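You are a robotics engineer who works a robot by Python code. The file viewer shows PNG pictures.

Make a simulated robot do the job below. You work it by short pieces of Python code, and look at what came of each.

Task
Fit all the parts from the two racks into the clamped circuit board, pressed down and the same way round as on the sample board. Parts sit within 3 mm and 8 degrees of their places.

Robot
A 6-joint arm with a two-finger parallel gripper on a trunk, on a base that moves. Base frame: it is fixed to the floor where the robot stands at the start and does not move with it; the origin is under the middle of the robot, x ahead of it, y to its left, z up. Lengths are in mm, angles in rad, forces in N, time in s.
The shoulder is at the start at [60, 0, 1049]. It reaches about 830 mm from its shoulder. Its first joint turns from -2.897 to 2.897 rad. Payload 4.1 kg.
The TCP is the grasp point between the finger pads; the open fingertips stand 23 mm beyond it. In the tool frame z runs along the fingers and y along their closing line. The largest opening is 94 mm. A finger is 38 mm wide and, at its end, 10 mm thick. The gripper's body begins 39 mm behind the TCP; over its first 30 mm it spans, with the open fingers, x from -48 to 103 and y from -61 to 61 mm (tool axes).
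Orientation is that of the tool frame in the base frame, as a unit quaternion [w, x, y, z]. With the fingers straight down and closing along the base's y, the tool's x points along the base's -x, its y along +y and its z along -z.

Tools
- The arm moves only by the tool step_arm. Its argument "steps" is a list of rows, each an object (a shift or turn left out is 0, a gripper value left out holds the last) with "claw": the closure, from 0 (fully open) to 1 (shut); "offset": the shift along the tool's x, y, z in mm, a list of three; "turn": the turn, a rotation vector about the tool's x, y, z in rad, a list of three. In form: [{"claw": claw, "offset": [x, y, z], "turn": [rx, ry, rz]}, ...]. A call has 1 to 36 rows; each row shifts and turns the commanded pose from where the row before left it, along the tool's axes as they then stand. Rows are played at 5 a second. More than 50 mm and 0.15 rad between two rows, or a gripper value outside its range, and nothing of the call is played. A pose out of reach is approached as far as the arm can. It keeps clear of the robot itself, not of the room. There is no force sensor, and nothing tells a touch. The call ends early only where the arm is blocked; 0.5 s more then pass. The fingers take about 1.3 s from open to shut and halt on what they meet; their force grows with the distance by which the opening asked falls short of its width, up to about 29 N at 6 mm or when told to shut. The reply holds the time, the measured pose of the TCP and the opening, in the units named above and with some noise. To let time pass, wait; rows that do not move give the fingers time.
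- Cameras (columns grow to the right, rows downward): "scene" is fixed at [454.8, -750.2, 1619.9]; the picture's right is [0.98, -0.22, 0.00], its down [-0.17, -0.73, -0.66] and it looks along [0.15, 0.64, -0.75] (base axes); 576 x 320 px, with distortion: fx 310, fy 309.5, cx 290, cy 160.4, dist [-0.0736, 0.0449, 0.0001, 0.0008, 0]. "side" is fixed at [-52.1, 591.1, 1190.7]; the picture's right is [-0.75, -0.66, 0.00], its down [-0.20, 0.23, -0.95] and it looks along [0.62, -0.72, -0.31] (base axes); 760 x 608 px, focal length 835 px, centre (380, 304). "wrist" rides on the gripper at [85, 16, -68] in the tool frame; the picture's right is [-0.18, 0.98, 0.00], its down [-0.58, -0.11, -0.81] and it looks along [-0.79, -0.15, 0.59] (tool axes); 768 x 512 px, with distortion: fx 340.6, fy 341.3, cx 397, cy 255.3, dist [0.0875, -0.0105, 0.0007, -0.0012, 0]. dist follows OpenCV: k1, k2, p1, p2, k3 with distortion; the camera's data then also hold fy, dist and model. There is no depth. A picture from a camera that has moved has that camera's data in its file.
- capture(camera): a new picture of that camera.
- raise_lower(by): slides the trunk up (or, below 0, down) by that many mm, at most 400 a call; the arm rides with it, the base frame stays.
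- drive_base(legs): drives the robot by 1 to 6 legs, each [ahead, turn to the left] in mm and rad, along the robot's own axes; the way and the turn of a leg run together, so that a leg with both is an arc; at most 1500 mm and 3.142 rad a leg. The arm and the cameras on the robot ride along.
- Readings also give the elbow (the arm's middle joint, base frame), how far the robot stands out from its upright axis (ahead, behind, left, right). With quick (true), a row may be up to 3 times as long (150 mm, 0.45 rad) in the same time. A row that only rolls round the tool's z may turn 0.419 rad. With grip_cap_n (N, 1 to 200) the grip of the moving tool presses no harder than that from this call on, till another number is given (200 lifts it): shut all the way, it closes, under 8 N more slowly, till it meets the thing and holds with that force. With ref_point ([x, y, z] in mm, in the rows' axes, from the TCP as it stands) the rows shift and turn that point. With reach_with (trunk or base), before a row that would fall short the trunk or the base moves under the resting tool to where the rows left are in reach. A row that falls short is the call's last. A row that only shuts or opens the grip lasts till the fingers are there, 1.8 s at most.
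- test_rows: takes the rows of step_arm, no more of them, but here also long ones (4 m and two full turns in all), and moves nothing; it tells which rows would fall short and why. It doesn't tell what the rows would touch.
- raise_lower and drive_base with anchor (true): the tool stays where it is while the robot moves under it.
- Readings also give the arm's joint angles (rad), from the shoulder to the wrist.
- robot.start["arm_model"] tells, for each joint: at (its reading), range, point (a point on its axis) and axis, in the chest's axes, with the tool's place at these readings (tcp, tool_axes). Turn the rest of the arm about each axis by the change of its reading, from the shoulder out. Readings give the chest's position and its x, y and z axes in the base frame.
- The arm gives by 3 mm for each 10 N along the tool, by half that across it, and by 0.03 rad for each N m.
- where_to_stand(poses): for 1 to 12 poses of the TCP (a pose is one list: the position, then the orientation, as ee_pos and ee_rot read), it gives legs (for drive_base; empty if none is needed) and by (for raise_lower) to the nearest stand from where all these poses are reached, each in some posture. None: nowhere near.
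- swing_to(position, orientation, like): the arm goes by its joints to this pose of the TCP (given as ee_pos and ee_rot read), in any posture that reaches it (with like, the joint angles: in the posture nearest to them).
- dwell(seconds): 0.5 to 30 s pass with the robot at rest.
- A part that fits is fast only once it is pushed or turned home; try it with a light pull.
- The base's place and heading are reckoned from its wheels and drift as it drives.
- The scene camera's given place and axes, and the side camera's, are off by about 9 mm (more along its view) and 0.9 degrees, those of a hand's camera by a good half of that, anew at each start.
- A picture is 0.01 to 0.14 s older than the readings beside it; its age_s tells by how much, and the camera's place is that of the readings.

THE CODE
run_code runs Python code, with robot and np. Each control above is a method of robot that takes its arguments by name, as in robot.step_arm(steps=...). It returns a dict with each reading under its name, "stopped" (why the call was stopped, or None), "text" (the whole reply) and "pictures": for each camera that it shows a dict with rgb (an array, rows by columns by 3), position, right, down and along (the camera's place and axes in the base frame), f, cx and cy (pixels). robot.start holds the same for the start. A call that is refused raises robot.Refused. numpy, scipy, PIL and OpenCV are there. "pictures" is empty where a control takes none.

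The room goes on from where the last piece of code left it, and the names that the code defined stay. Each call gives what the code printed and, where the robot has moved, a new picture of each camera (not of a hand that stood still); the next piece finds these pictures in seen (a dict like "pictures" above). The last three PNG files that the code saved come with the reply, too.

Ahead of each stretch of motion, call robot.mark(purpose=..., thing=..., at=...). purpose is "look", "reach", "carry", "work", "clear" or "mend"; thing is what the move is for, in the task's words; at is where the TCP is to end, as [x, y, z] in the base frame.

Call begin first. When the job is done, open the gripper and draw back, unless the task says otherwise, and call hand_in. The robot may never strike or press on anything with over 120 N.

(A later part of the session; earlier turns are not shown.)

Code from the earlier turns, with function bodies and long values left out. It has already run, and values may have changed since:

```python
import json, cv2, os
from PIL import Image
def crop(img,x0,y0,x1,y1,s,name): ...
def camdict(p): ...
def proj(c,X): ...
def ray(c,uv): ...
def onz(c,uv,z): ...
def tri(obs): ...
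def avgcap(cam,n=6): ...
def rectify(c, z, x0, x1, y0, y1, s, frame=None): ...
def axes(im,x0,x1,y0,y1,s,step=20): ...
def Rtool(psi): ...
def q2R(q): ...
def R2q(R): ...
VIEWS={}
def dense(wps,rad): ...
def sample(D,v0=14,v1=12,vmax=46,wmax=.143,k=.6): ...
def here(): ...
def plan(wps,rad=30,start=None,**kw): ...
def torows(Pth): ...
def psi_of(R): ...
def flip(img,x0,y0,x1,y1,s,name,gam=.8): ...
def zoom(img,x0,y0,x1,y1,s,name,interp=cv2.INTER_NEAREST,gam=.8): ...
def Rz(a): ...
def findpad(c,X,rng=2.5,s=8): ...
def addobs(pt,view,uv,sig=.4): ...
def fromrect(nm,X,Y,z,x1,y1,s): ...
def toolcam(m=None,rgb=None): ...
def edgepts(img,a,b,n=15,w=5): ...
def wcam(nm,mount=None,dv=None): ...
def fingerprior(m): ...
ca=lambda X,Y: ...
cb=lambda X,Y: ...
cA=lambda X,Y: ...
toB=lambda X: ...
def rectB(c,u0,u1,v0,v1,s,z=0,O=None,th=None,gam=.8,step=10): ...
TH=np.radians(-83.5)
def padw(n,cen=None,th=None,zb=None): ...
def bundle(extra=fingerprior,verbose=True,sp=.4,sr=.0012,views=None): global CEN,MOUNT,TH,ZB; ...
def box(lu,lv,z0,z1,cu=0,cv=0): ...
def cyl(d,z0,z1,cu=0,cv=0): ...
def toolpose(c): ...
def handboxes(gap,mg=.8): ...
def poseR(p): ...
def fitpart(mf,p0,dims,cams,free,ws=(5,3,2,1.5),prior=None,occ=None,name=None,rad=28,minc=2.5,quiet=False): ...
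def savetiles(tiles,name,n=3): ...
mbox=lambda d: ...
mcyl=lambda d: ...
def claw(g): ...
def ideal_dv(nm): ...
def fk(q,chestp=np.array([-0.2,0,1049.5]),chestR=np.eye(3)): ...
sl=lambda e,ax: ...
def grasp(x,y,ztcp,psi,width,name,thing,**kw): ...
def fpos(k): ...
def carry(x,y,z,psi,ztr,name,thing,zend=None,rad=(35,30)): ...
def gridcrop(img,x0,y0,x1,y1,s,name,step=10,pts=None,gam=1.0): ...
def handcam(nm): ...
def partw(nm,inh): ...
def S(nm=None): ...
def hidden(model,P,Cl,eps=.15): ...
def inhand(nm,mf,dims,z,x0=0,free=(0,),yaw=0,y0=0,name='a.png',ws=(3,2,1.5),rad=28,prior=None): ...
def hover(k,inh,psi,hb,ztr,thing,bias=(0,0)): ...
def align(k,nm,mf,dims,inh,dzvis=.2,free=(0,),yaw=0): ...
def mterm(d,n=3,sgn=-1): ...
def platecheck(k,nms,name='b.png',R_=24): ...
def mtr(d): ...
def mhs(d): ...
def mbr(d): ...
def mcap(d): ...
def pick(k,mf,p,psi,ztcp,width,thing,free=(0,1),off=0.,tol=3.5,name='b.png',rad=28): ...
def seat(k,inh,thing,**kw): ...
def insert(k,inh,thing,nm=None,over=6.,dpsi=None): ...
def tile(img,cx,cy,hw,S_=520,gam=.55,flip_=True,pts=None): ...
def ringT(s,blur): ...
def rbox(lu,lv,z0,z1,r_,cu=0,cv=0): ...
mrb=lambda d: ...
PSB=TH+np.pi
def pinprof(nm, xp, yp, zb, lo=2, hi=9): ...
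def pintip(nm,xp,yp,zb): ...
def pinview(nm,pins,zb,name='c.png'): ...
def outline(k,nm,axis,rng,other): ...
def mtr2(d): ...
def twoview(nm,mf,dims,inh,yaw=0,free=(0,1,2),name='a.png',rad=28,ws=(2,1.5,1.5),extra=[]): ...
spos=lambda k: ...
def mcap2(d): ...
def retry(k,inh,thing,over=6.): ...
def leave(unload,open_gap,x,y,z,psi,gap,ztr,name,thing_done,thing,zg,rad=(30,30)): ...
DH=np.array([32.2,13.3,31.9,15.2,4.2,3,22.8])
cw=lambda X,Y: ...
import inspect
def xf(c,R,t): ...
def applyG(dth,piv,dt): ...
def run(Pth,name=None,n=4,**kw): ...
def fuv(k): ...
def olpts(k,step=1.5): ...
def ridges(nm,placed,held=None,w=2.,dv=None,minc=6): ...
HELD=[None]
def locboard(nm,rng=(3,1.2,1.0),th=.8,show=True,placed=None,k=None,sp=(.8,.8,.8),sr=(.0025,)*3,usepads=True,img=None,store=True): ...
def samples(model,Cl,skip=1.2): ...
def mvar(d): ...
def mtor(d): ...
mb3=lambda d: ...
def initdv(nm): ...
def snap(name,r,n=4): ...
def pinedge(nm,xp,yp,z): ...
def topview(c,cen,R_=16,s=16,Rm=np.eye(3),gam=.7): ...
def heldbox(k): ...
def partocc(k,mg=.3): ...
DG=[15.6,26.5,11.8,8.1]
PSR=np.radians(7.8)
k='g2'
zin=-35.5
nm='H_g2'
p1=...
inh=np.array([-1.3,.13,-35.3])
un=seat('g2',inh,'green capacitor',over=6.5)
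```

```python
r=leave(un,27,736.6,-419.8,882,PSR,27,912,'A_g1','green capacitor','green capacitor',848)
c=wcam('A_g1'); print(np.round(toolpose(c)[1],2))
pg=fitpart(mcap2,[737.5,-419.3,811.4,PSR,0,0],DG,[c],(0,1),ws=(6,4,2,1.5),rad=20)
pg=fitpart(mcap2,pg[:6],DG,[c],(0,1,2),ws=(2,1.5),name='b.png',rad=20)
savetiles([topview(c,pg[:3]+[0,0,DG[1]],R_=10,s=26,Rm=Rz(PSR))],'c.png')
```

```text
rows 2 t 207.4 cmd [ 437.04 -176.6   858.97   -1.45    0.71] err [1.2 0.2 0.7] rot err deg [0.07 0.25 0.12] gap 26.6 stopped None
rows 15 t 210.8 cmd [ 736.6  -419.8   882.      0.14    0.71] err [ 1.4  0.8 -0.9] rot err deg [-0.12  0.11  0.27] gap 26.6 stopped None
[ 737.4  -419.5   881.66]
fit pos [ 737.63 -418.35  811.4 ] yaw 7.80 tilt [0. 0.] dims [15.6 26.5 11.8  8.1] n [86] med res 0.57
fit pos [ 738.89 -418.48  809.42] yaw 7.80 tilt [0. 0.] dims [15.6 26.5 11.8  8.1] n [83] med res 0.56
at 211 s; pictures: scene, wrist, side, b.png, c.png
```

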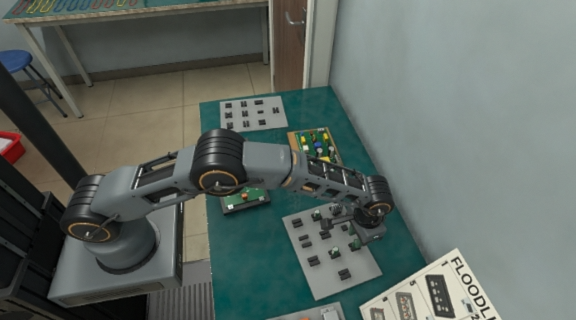

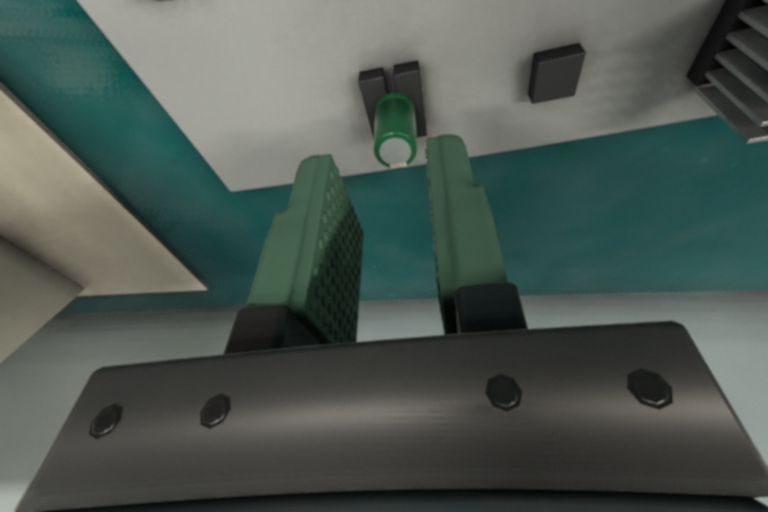

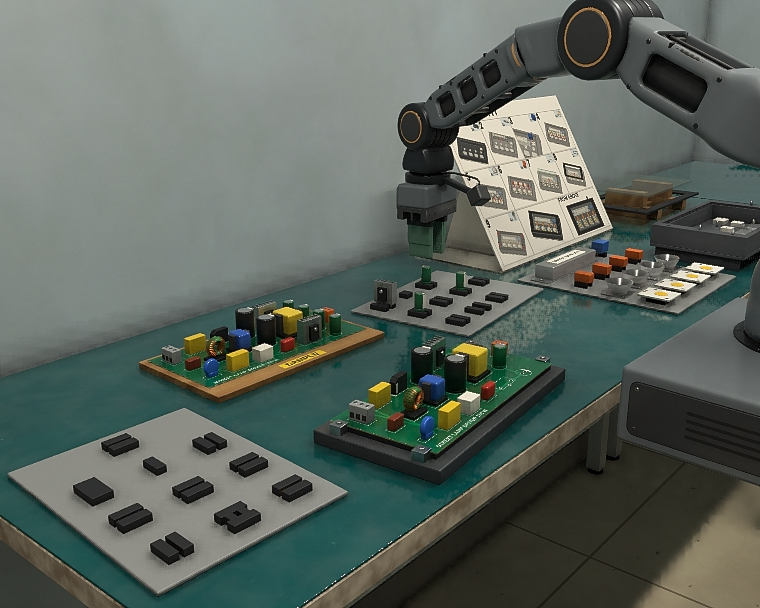

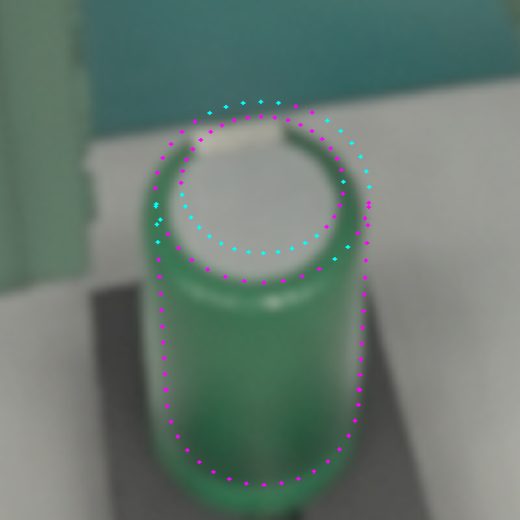

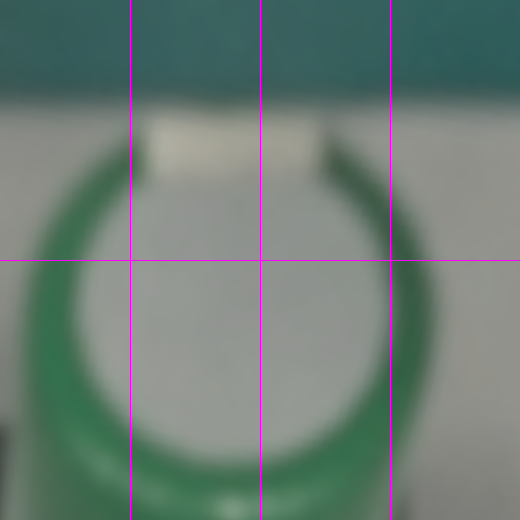

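```python
def capfit(c,x,y,z,yaw,name='b.png'):
    best=None
    for dx in(-3,-1.5,0,1.5,3):
        for dy in(-1.5,0,1.5):
            p=fitpart(mcap2,[x+dx,y+dy,z,yaw,0,0],DG,[c],(0,1),ws=(3,2,1.5),rad=20,quiet=True)
            a=np.linspace(0,2*np.pi,40); ring=lambda r_:np.c_[r_*np.cos(a),r_*np.sin(a),0*a+DG[1]]+p[:3]
            smp=lambda P:cv2.remap(c['rgb'][...,0].astype(np.float32),*[proj(c,P)[None,:,i].astype(np.float32) for i in(0,1)],cv2.INTER_LINEAR).mean()
            s=smp(ring(5.3))-smp(ring(6.7))
            if best is None or s>best[0]: best=(s,p)
    return fitpart(mcap2,best[1][:6],DG,[c],(0,1,2),ws=(2,1.5),name=name,rad=20)
pg=capfit(c,737.5,-419.3,811.4,PSR)
savetiles([topview(c,pg[:3]+[0,0,DG[1]],R_=10,s=26,Rm=Rz(PSR))],'c.png')
```

```text
fit pos [ 735.68 -417.64  811.04] yaw 7.80 tilt [0. 0.] dims [15.6 26.5 11.8  8.1] n [114] med res 0.17
at 211 s; pictures: b.png, c.png
```

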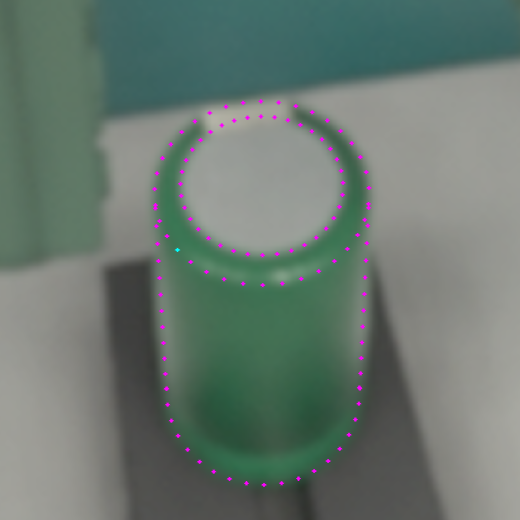

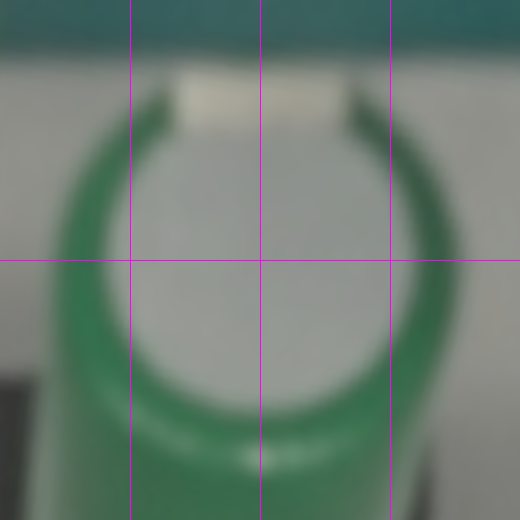

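```python
def pickcap(k,pg,off):
    nm='A_'+k; Rt,T=toolpose(wcam(nm)); h=np.array(here()); rel=(pg[:3]-T); print('part - TCP',np.round(rel,2))
    tg=h[:2]+rel[:2]-off*np.array([np.cos(PSR),np.sin(PSR)]); assert np.linalg.norm(tg-h[:2])<4
    r=grasp(tg[0],tg[1],848.,PSR,15.8,'G_'+k,'green capacitor'); assert 13<r['finger_gap']<17
    yaw=pg[3]-PSR; z=rel[2]+h[2]-848
    p=inhand('G_'+k,mcap2,DG,z,off,y0=.1,free=(0,1),ws=(4,3,2,1.5),rad=20,yaw=yaw)
    p2=inhand('G_'+k,mcap2,DG,p[2],p[0],y0=p[1],free=(0,1,2)+((3,) if abs(yaw)>1 else ()),ws=(2,1.5,1.5),rad=20,yaw=yaw)
    savetiles([topview(handcam('G_'+k),p2[:3]+[0,0,DG[1]],R_=10,s=26)],'c.png')
    return p
pi_=pickcap('g1',pg,0.)
```

```text
part - TCP [ -1.72   1.86 -70.62]
rows 5 t 212.7 cmd [ 734.88 -417.94  848.      0.14    0.93] err [ 0.8  1.4 -1.1] rot err deg [-0.11 -0.01  0.14] gap 14.7 stopped None
fit pos [ -0.3   -0.13 -36.62] yaw 0.00 tilt [0. 0.] dims [15.6 26.5 11.8  8.1] n [65] med res 0.29
fit pos [ -0.41  -0.1  -36.51] yaw 0.00 tilt [0. 0.] dims [15.6 26.5 11.8  8.1] n [65] med res 0.25
at 213 s; pictures: scene, wrist, side, a.png, c.png
```

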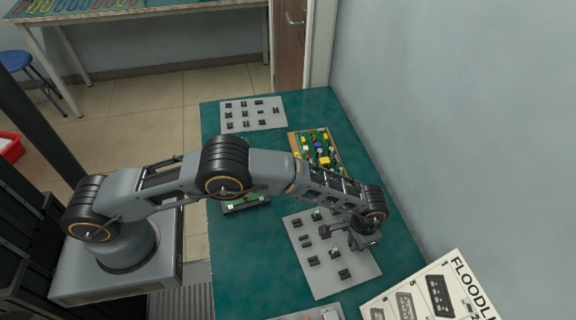

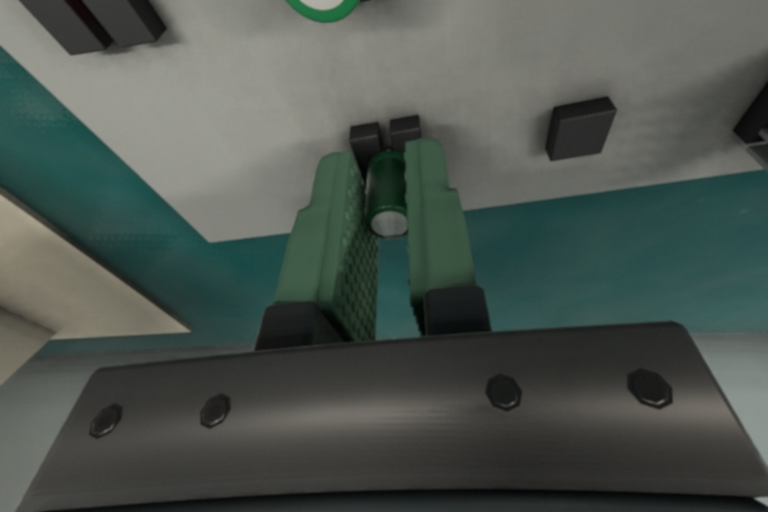

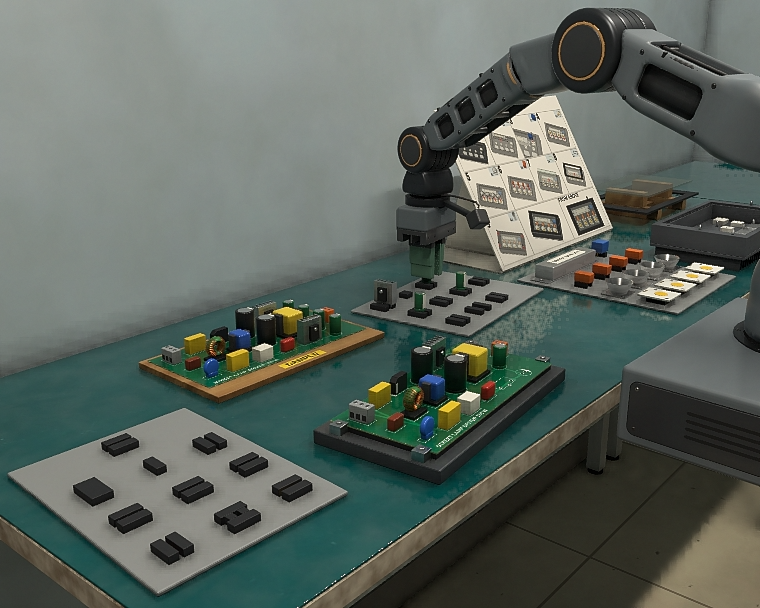

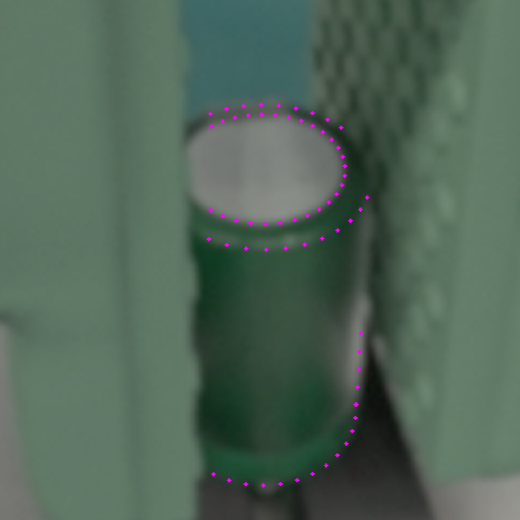

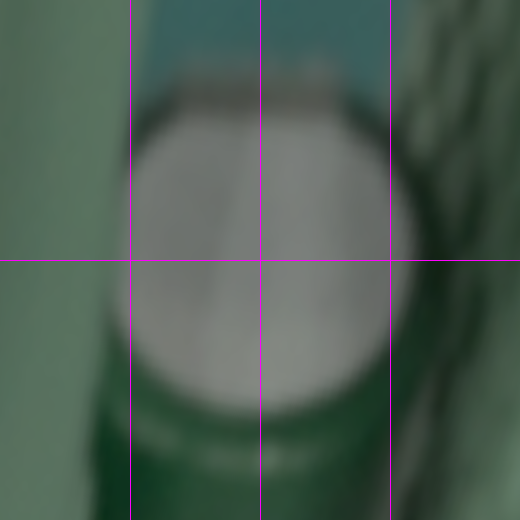

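```python
k='g1'; zin=-35.6; HELD[0]=zin; inh=np.array([-.7,.05,zin]); nm='H_g1'
r=hover(k,inh,TH,13,913,'green capacitor',bias=(1.5,-.3))
VIEWS[nm]['rgb']=avgcap('wrist',10)[0]['rgb']; locboard(nm,img='p.png')
p3=twoview(nm,mcap2,DG,[-.7,.05,-36.2],name='b.png',rad=22,free=(0,1,2))
p4=twoview(nm,mcap2,DG,[-.7,.12,-36.2],name=None,rad=22,free=(0,2))
```

```text
rows 16 t 216.4 cmd [ 406.18 -179.8   871.4    -1.45    0.93] err [0.5 1.3 0.8] rot err deg [-0.18  0.31  0.15] gap 14.7 stopped None
H_g1 pads 4 / 4 rms 0.20 lines 100 mad 0.10 TCP-cmd [ 0.92 -0.55 -0.34] sd [0.05 0.12 0.11] rot [-0.24  0.23 -0.06] | read-cmd [0.5 1.3 0.8]
part vs footprint [-0.72 -0.4  12.66]
H_g1 pads 4 / 4 rms 0.19 lines 100 mad 0.11 TCP-cmd [ 0.92 -0.56 -0.34] sd [0.05 0.11 0.11] rot [-0.23  0.24 -0.06] | read-cmd [0.5 1.3 0.8]
fit pos [ -0.69   0.1  -36.1 ] yaw 0.00 tilt [0. 0.] dims [15.6 26.5 11.8  8.1] n [65, 62] med res 0.24
fit pos [ -0.73   0.12 -36.06] yaw 0.00 tilt [0. 0.] dims [15.6 26.5 11.8  8.1] n [65, 62] med res 0.24
at 216 s; pictures: scene, wrist, side, p.png, b.png
```

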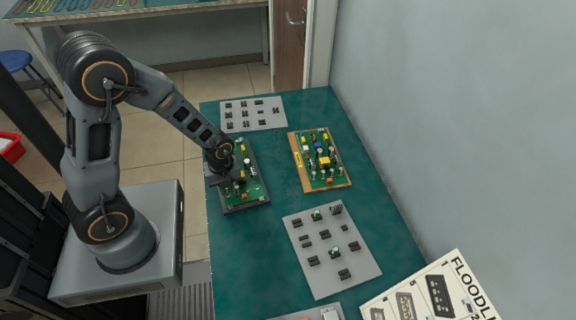

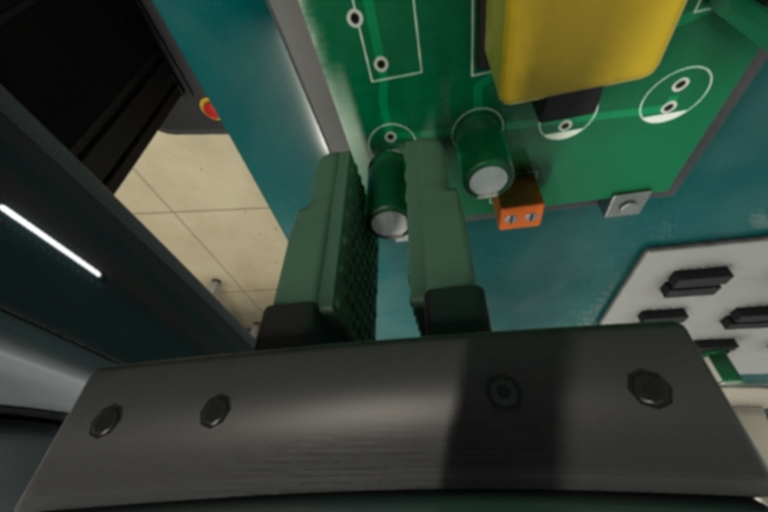

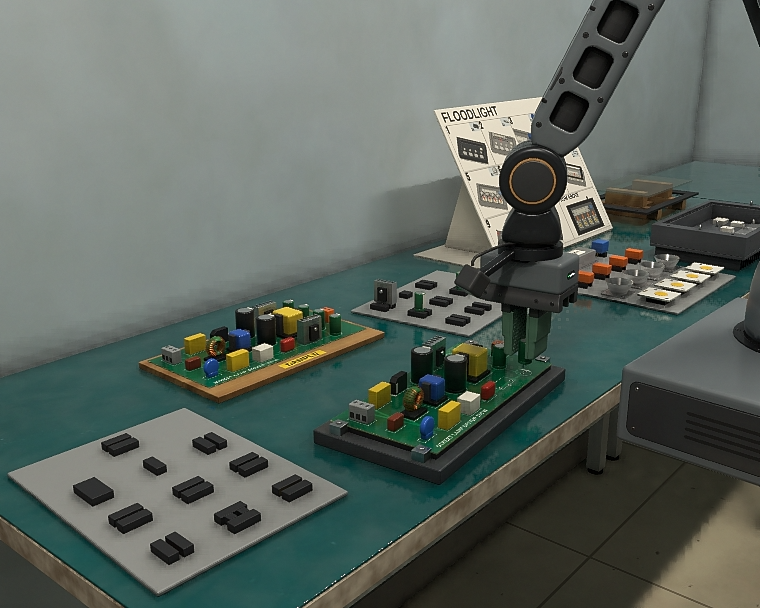

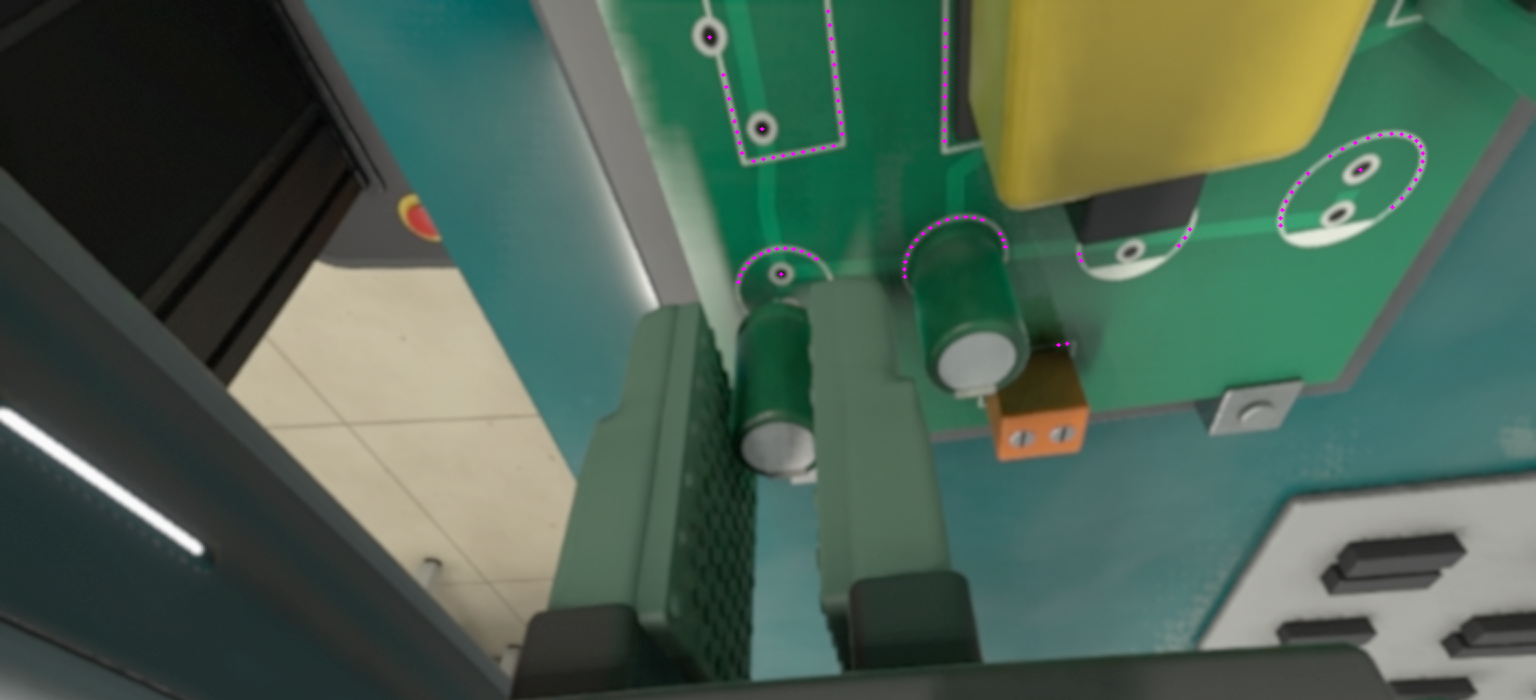

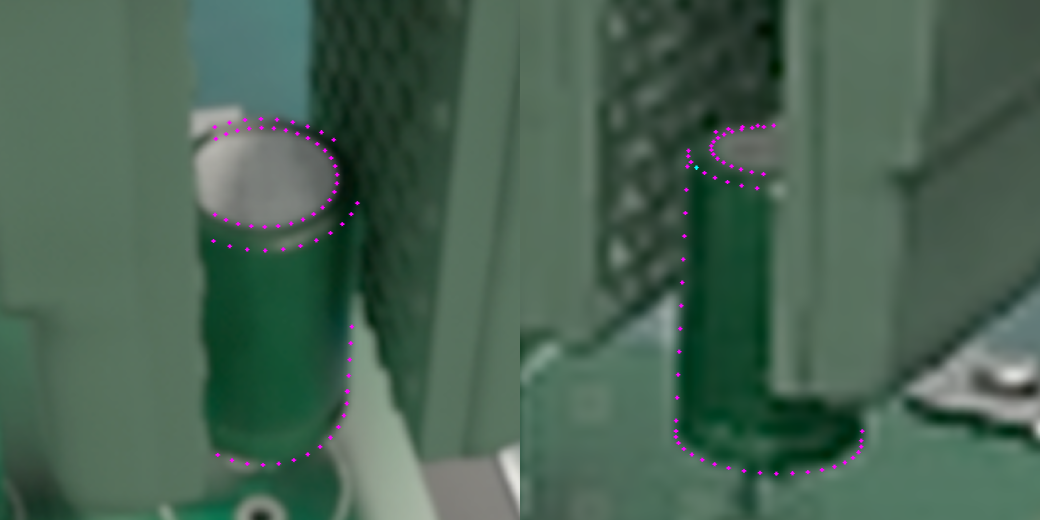

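```python
inh=np.array([-.68,.11,-35.5]); print(np.round(partw(nm,inh)-fpos(k),2))
un=seat('g1',inh,'green capacitor',over=6.5); print(un)
_=inhand('P_g1',mcap2,DG,-36.1,-.7,y0=.11,free=(1,2),ws=(2,1.5,1.5),rad=20,name=None)
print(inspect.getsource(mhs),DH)
ph=fitpart(mhs,[720,-300,812,PSR+np.pi,0,0],DH,[wcam('A_g2')],(0,1),ws=(6,4,2,1.5),name='a.png')
ph=fitpart(mhs,ph[:6],DH,[wcam('A_g2'),wcam('A_capmid'),wcam('A_toroid')],(0,1),ws=(6,4,2,1.5),name='a.png')
```

```text
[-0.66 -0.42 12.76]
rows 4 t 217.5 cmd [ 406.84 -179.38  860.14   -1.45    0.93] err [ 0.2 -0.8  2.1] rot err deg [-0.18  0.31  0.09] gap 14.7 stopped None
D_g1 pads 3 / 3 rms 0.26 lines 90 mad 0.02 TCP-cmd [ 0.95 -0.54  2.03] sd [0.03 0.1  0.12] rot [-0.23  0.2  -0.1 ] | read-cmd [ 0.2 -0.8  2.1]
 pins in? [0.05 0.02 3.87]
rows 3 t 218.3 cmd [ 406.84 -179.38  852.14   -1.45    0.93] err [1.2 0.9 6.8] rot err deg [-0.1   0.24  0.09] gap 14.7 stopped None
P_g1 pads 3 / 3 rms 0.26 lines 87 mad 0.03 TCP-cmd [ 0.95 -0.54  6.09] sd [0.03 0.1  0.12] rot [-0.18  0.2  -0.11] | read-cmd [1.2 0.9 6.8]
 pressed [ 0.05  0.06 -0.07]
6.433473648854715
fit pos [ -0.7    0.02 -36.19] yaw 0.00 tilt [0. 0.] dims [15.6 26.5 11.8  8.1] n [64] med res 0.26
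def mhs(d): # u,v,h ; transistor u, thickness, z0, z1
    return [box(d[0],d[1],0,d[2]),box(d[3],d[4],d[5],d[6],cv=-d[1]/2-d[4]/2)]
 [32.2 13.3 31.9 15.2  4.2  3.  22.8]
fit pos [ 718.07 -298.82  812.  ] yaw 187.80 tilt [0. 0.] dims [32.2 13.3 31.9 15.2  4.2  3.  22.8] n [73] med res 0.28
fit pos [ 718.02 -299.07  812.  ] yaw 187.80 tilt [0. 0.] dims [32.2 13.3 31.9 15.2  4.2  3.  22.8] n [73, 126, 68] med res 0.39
at 218 s; pictures: scene, wrist, side, p.png, a.png
```

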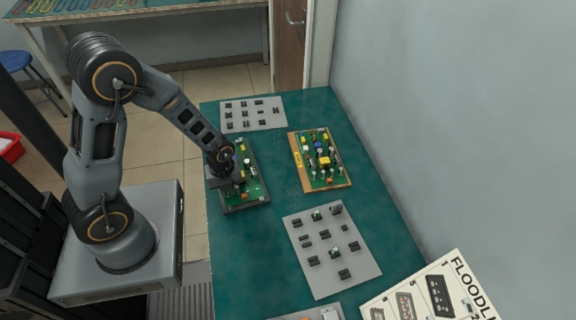

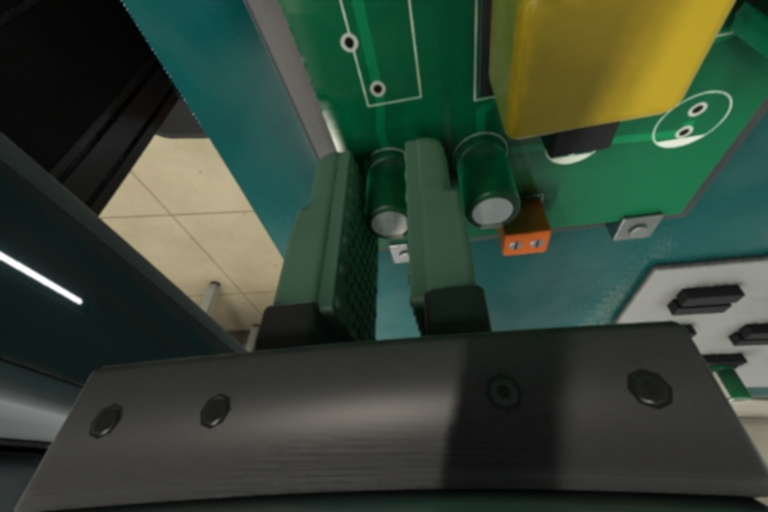

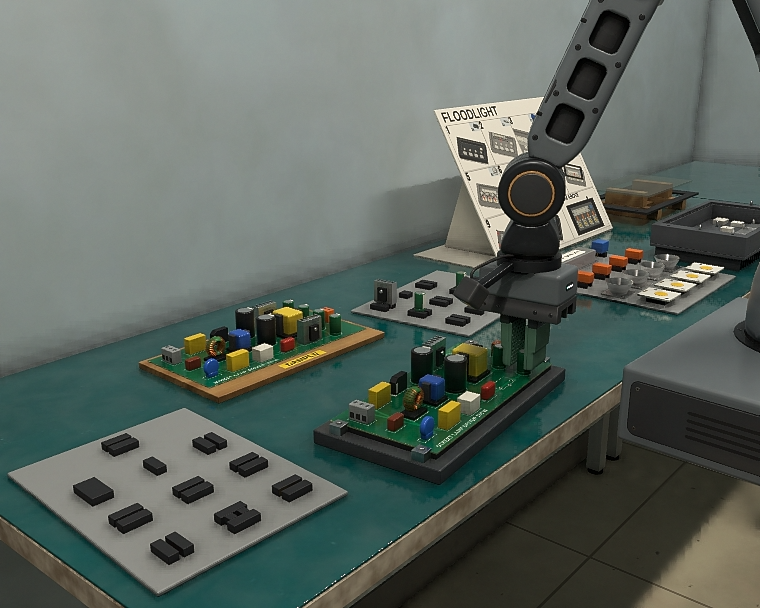

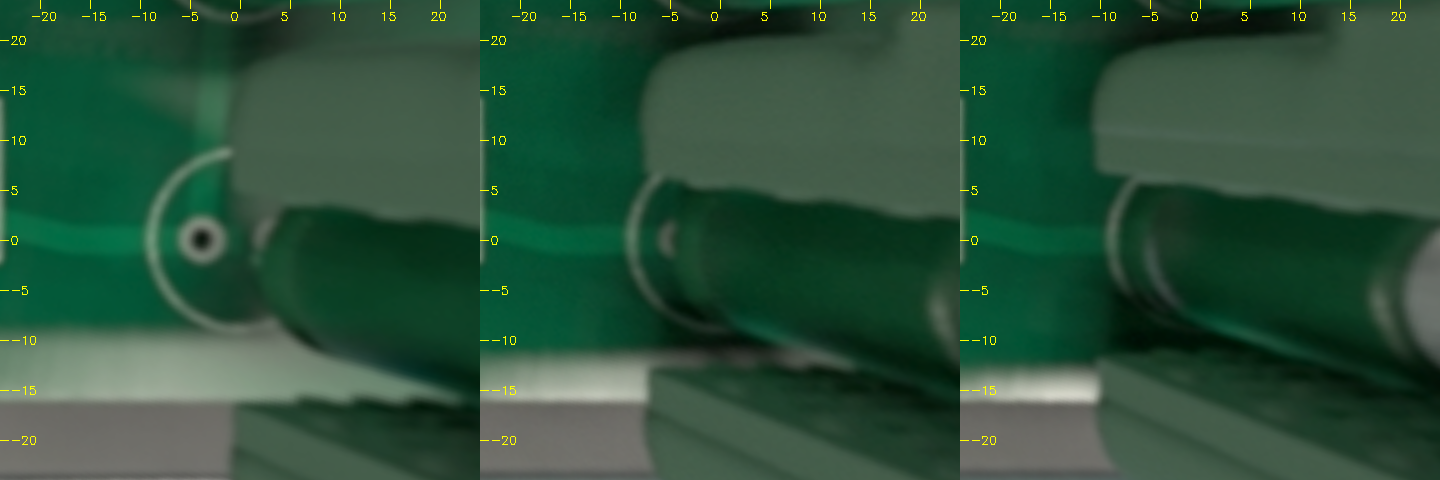

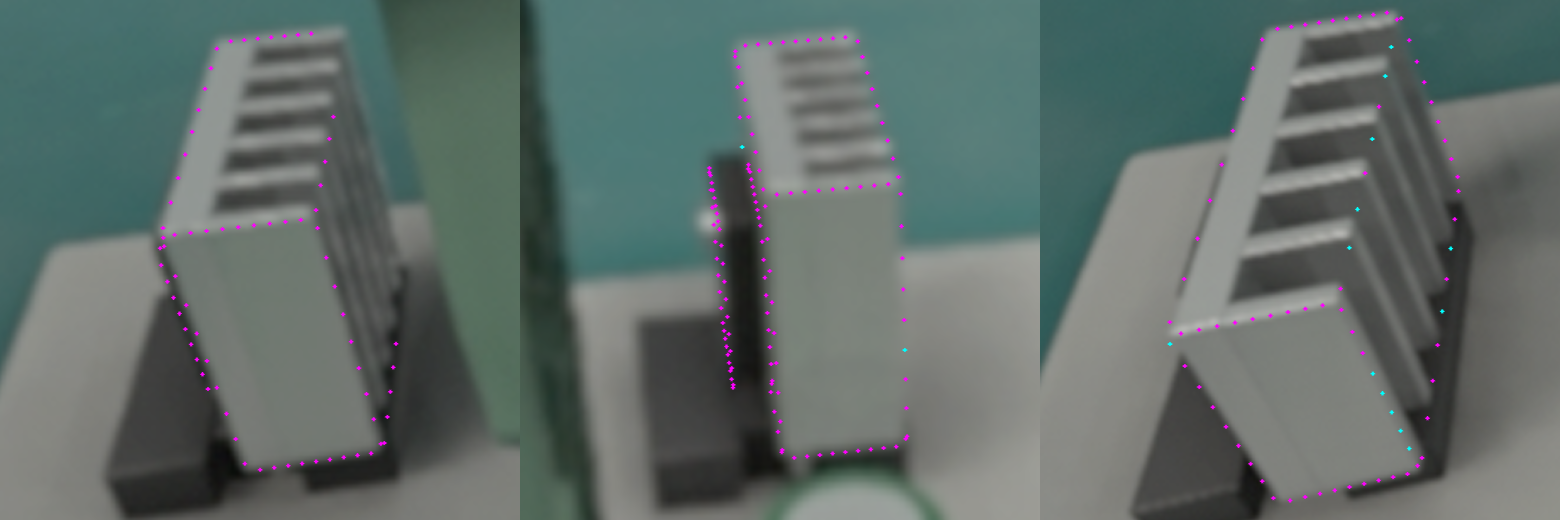

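```python
r=leave(un,19.5,717.2,-299.3,892,PSR,28,912,'A_hsnear','green capacitor','heat sink',860.5)
c=wcam('A_hsnear'); print(np.round(toolpose(c)[1],2))
ph=fitpart(mhs,[718,-299,812,PSR+np.pi,0,0],DH,[c],(0,1),ws=(6,4,2,1.5),name=None)
ph=fitpart(mhs,ph[:6],DH,[c],(0,1,2,3),ws=(2,1.5,1.5),name='a.png')
print('hsfar for comparison')
c0=wcam('A_hsfar2'); T0=toolpose(c0)[1]; print(np.round(T0,2))
for n in ['G_hsfar','H_hsfar','P_hsfar']:
    pf=inhand(n,mhs,DH,-47.4,0,y0=0,free=(0,1,2,4),yaw=np.pi,name='b.png')
    if n!='G_hsfar': print(np.round((partw(n,pf[:3])-fpos('hsfar'))@Rz(TH),2))
```

```text
rows 2 t 219.2 cmd [ 406.84 -179.38  858.58   -1.45    0.79] err [1.3 1.1 0.3] rot err deg [-0.1   0.24  0.26] gap 19.8 stopped None
rows 14 t 222.5 cmd [ 717.2  -299.3   892.      0.14    0.7 ] err [1.4 1.3 0.2] rot err deg [0.09 0.35 0.03] gap 27.6 stopped None
[ 718.   -299.    891.72]
fit pos [ 718.93 -299.02  812.  ] yaw 187.80 tilt [0. 0.] dims [32.2 13.3 31.9 15.2  4.2  3.  22.8] n [125] med res 0.39
fit pos [ 718.79 -299.02  812.29] yaw 187.56 tilt [0. 0.] dims [32.2 13.3 31.9 15.2  4.2  3.  22.8] n [123] med res 0.38
hsfar for comparison
[449.51 212.24 891.56]
fit pos [  2.36  -1.06 -50.38] yaw 180.00 tilt [1.47 0.  ] dims [32.2 13.3 31.9 15.2  4.2  3.  22.8] n [37] med res 0.19
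fit pos [  0.62  -0.6  -47.37] yaw 180.00 tilt [2.34 0.  ] dims [32.2 13.3 31.9 15.2  4.2  3.  22.8] n [46] med res 0.22
[ 0.1   0.81 10.79]
fit pos [ -0.27  -0.07 -46.57] yaw 180.00 tilt [1.73 0.  ] dims [32.2 13.3 31.9 15.2  4.2  3.  22.8] n [39] med res 0.25
[0.83 0.37 0.98]
at 222 s; pictures: scene, wrist, side, a.png, b.png
```

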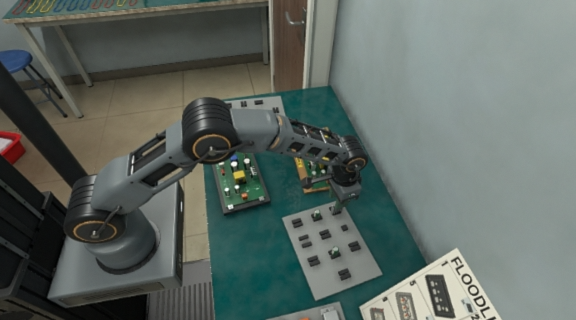

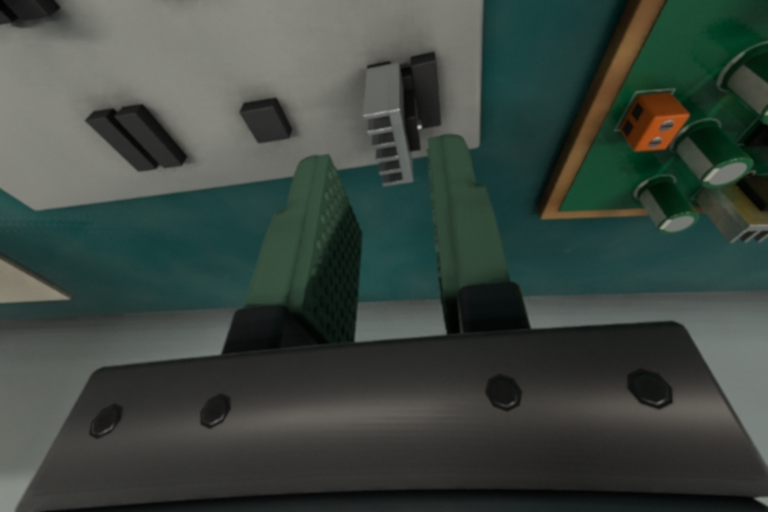

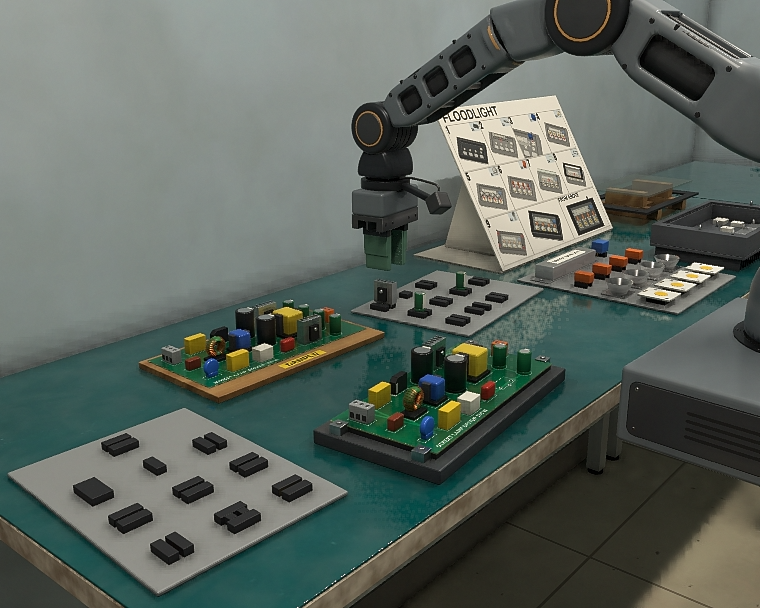

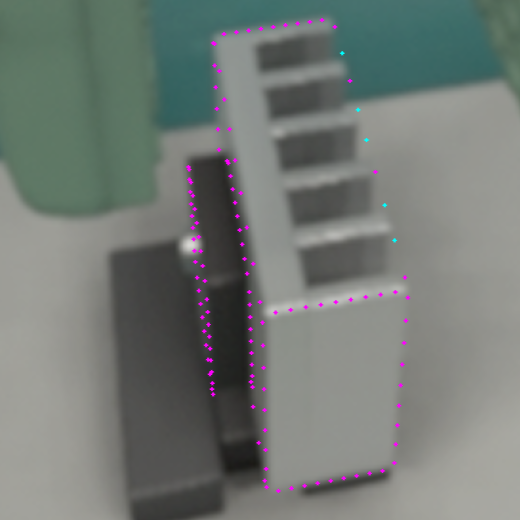

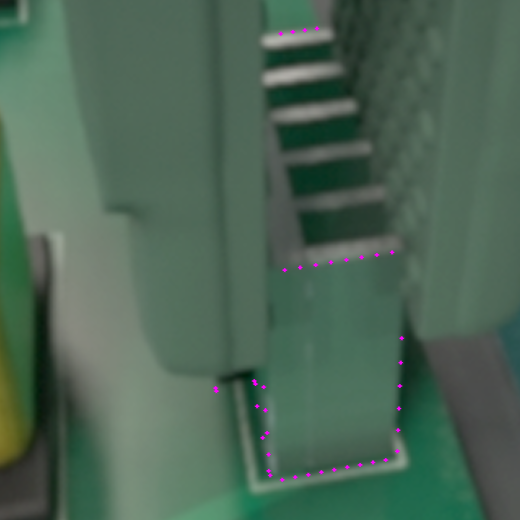

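```python
Rt,T=toolpose(c); h=np.array(here()); rel=ph[:3]-T; print(np.round(rel,2))
r=grasp(h[0]+rel[0],h[1]+rel[1],860.3,np.radians(7.7),13.3,'G_hsnear','heat sink')
z=rel[2]+h[2]-860.3; print(z)
pi_=inhand('G_hsnear',mhs,DH,z,0,y0=0,free=(0,1,4),yaw=np.pi)
pi2=inhand('G_hsnear',mhs,DH,z,pi_[0],y0=pi_[1],free=(0,1,2,4),yaw=np.pi,name='b.png')
```

```text
[  0.79  -0.02 -79.43]
rows 5 t 224.2 cmd [ 717.99 -299.32  860.3     0.13    0.95] err [ 0.9  0.5 -0.5] rot err deg [0.21 0.24 0.02] gap 12.4 stopped None
-47.72843560777267
fit pos [  0.42  -0.99 -47.73] yaw 180.00 tilt [2.73 0.  ] dims [32.2 13.3 31.9 15.2  4.2  3.  22.8] n [39] med res 0.24
fit pos [ -0.04  -0.95 -47.45] yaw 180.00 tilt [2.99 0.  ] dims [32.2 13.3 31.9 15.2  4.2  3.  22.8] n [49] med res 0.41
at 224 s; pictures: scene, wrist, side, a.png, b.png
```

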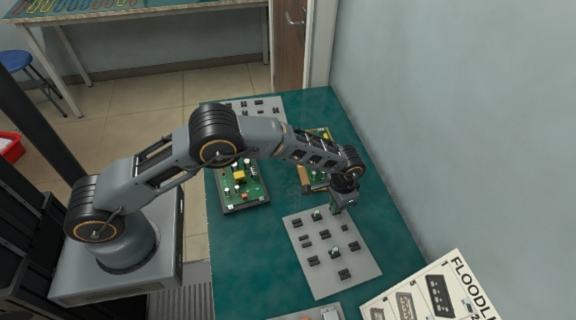

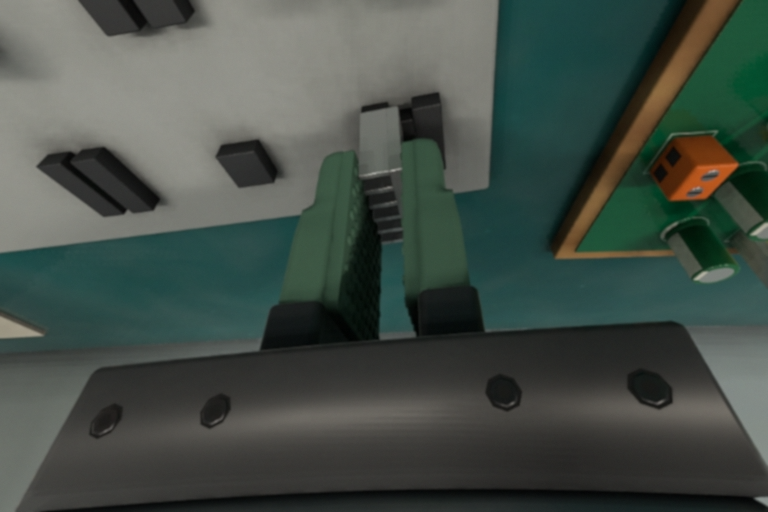

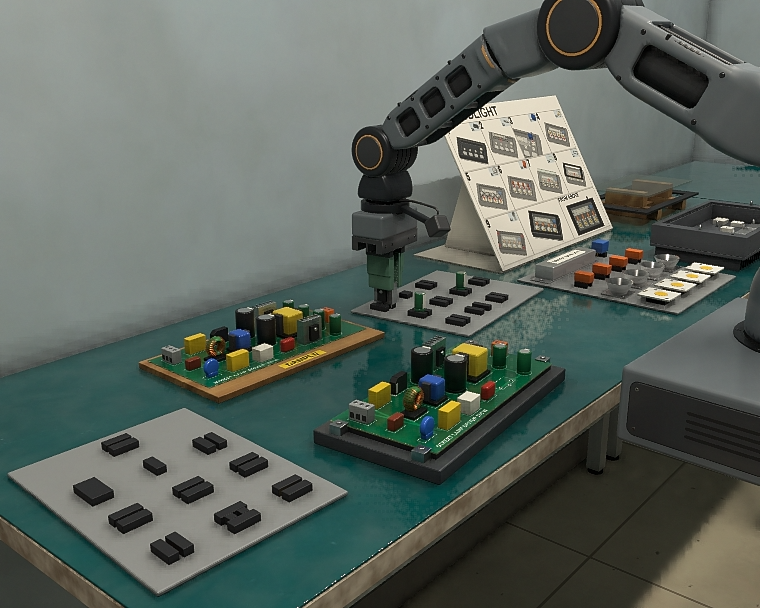

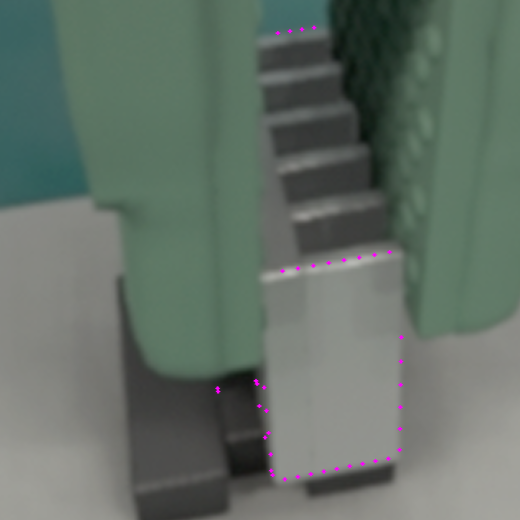

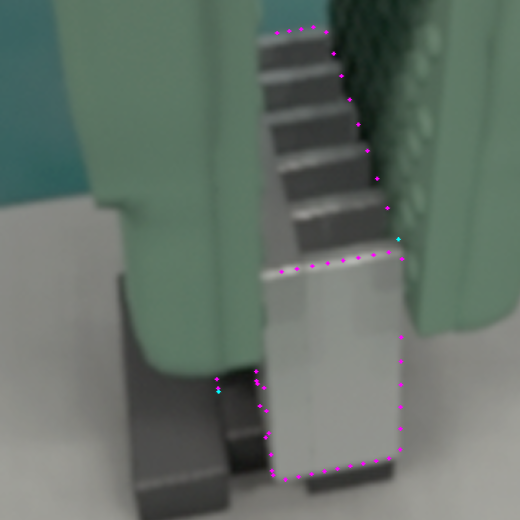

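```python
def faceview(c,p,x,s=14,gam=.7):
    Y,Z=np.meshgrid(16-(np.arange(32*s)+.5)/s,38-(np.arange(46*s)+.5)/s)
    uv=proj(c,np.stack([0*Y+x,Y,Z],-1)@p[1].T+p[0]).astype(np.float32)
    im=cv2.remap((255*(c['rgb']/255.)**gam).astype(np.uint8),uv[...,0],uv[...,1],cv2.INTER_CUBIC)
    for y in(-6.65,6.65):
        for z in np.arange(-6,36,2.): cv2.circle(im,(int((16-y)*s),int((38-z)*s)),1,(255,0,255),-1)
    for z in(0,32):
        for y in np.arange(-8,8.1,1): cv2.circle(im,(int((16-y)*s),int((38-z)*s)),1,(255,0,255),-1)
    return im
Image.fromarray(np.hstack([faceview(wcam('A_hsnear'),(ph[:3],Rz(ph[3]-np.pi)),-16.1),faceview(handcam('G_hsnear'),(np.array([.2,0,-47.6]),np.eye(3)),-16.1),faceview(handcam('H_hsfar'),(np.array([.5,0,-47.4]),np.eye(3)),-16.1)])).save('a.png')
f=fpos('hsfar')+Rz(TH)@[0,.35,0]
pf=fitpart(mhs,[*f,TH,0,0],DH,[wcam(n) for n in['H_capmid','P_capmid','H_g2','P_g2']]+[S('A_hsnear')],(0,1,2,3,4,5),ws=(3,2,1.5),name='b.png')
print(np.round((pf[:3]-fpos('hsfar'))@Rz(TH),2),np.degrees(pf[3]-TH))
```

```text
fit pos [ 496.24 -127.61  822.58] yaw -82.35 tilt [-1.17  0.3 ] dims [32.2 13.3 31.9 15.2  4.2  3.  22.8] n [73, 83, 34, 38, 117] med res 0.36
[-0.01 -0.   -0.22] 0.9108453505587036
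at 224 s; pictures: a.png, b.png
```

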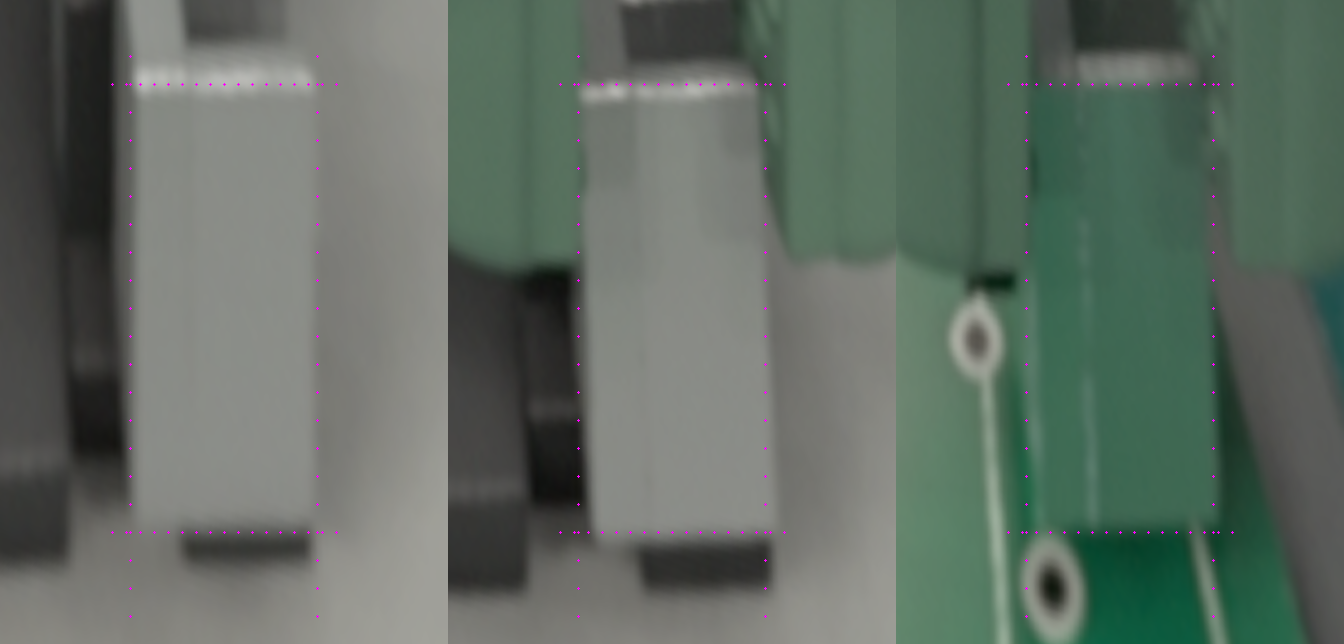

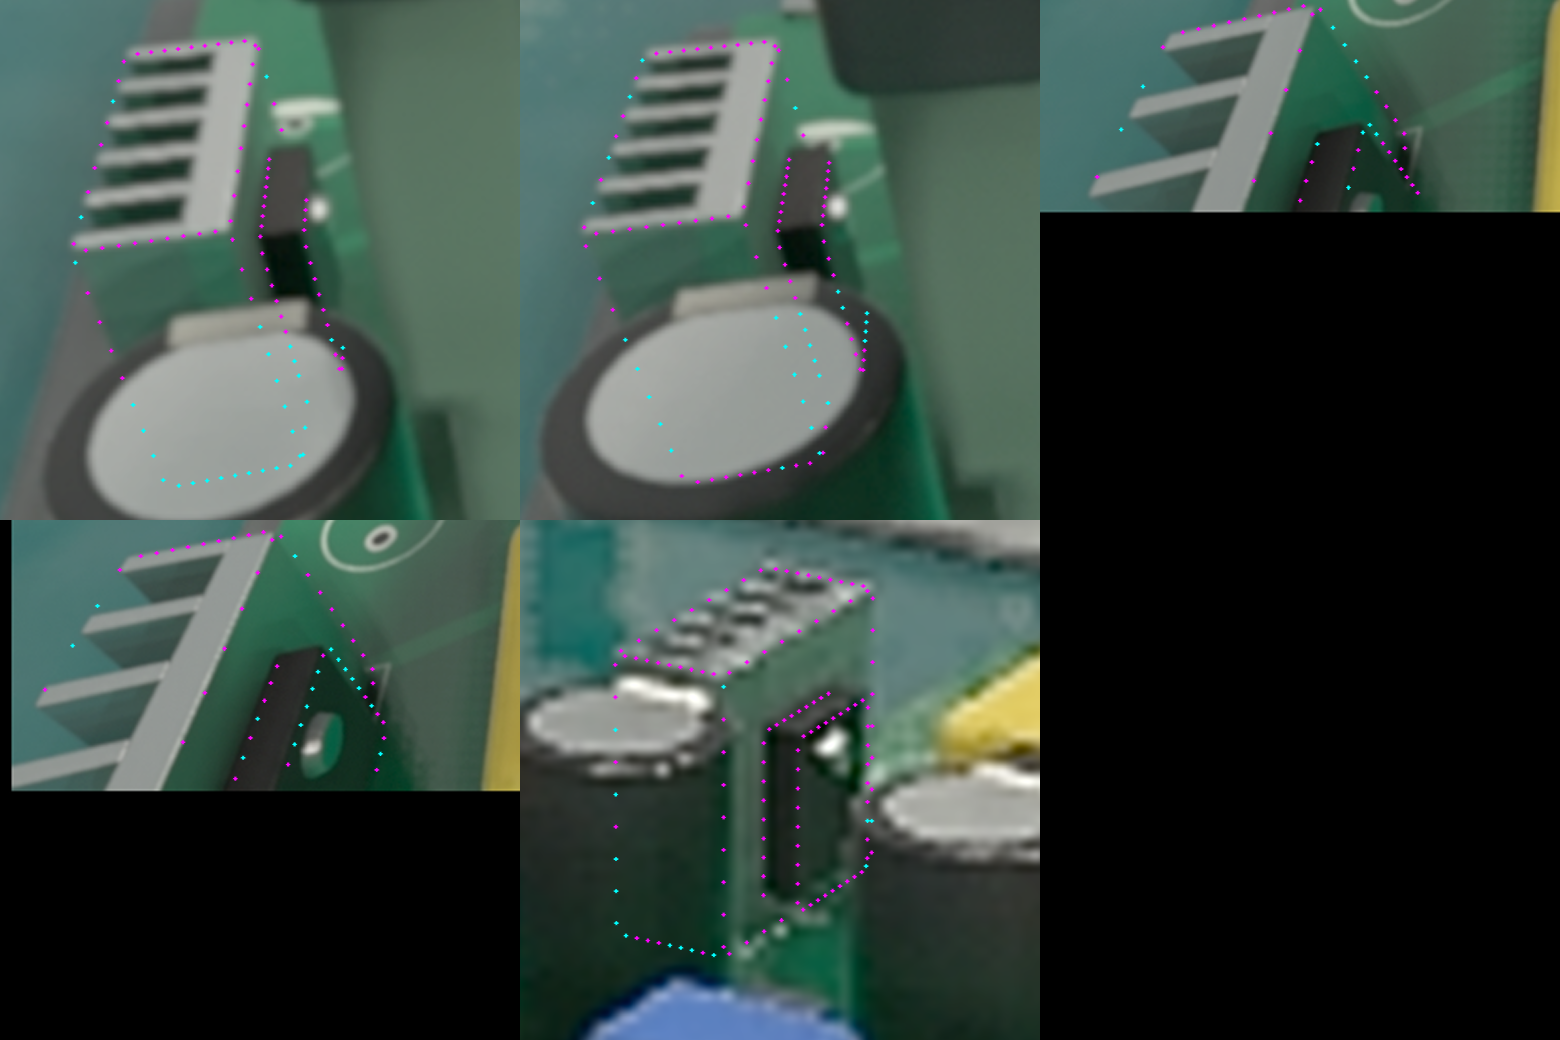

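```python
k='hsnear'; zin=-47.6; HELD[0]=zin; inh=np.array([.2,-.3,zin]); nm='H_hsnear'
r=hover(k,inh,PSB,11,925,'heat sink',bias=(.7,.3))
VIEWS[nm]['rgb']=avgcap('wrist',10)[0]['rgb']; locboard(nm,img='p.png')
p1=inhand(nm,mhs,DH,zin,0,y0=-.7,free=(0,1,4),yaw=np.pi,name=None)
p3=twoview(nm,mhs,DH,[.2,-.7,zin],yaw=np.pi,name='b.png',rad=28,free=(0,1,2,4))
Image.fromarray(np.hstack([faceview(handcam(n),(np.array([p3[0],0,p3[2]]),np.eye(3)),-16.1) for n in['G_hsnear',nm]]+[faceview(handcam('H_hsfar'),(np.array([.5,0,-47.4]),np.eye(3)),-16.1)])).save('a.png')
```

```text
rows 15 t 227.7 cmd [ 407.82 -138.48  881.4     1.69    0.95] err [0.5 0.6 0.4] rot err deg [ 0.    0.   -0.17] gap 12.3 stopped None
H_hsnear pads 4 / 4 rms 0.19 lines 114 mad 0.01 TCP-cmd [ 1.48  1.29 -1.23] sd [0.05 0.14 0.14] rot [ 0.11 -0.02 -0.3 ] | read-cmd [0.5 0.6 0.4]
part vs footprint [0.8  1.08 9.77]
H_hsnear pads 4 / 4 rms 0.20 lines 114 mad 0.01 TCP-cmd [ 1.48  1.27 -1.2 ] sd [0.05 0.14 0.14] rot [ 0.11 -0.01 -0.3 ] | read-cmd [0.5 0.6 0.4]
fit pos [ -0.23  -0.85 -47.6 ] yaw 180.00 tilt [3.28 0.  ] dims [32.2 13.3 31.9 15.2  4.2  3.  22.8] n [41] med res 0.26
fit pos [ -0.4   -0.79 -47.31] yaw 180.00 tilt [2.94 0.  ] dims [32.2 13.3 31.9 15.2  4.2  3.  22.8] n [39, 64] med res 0.20
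at 228 s; pictures: scene, wrist, side, p.png, b.png, a.png
```

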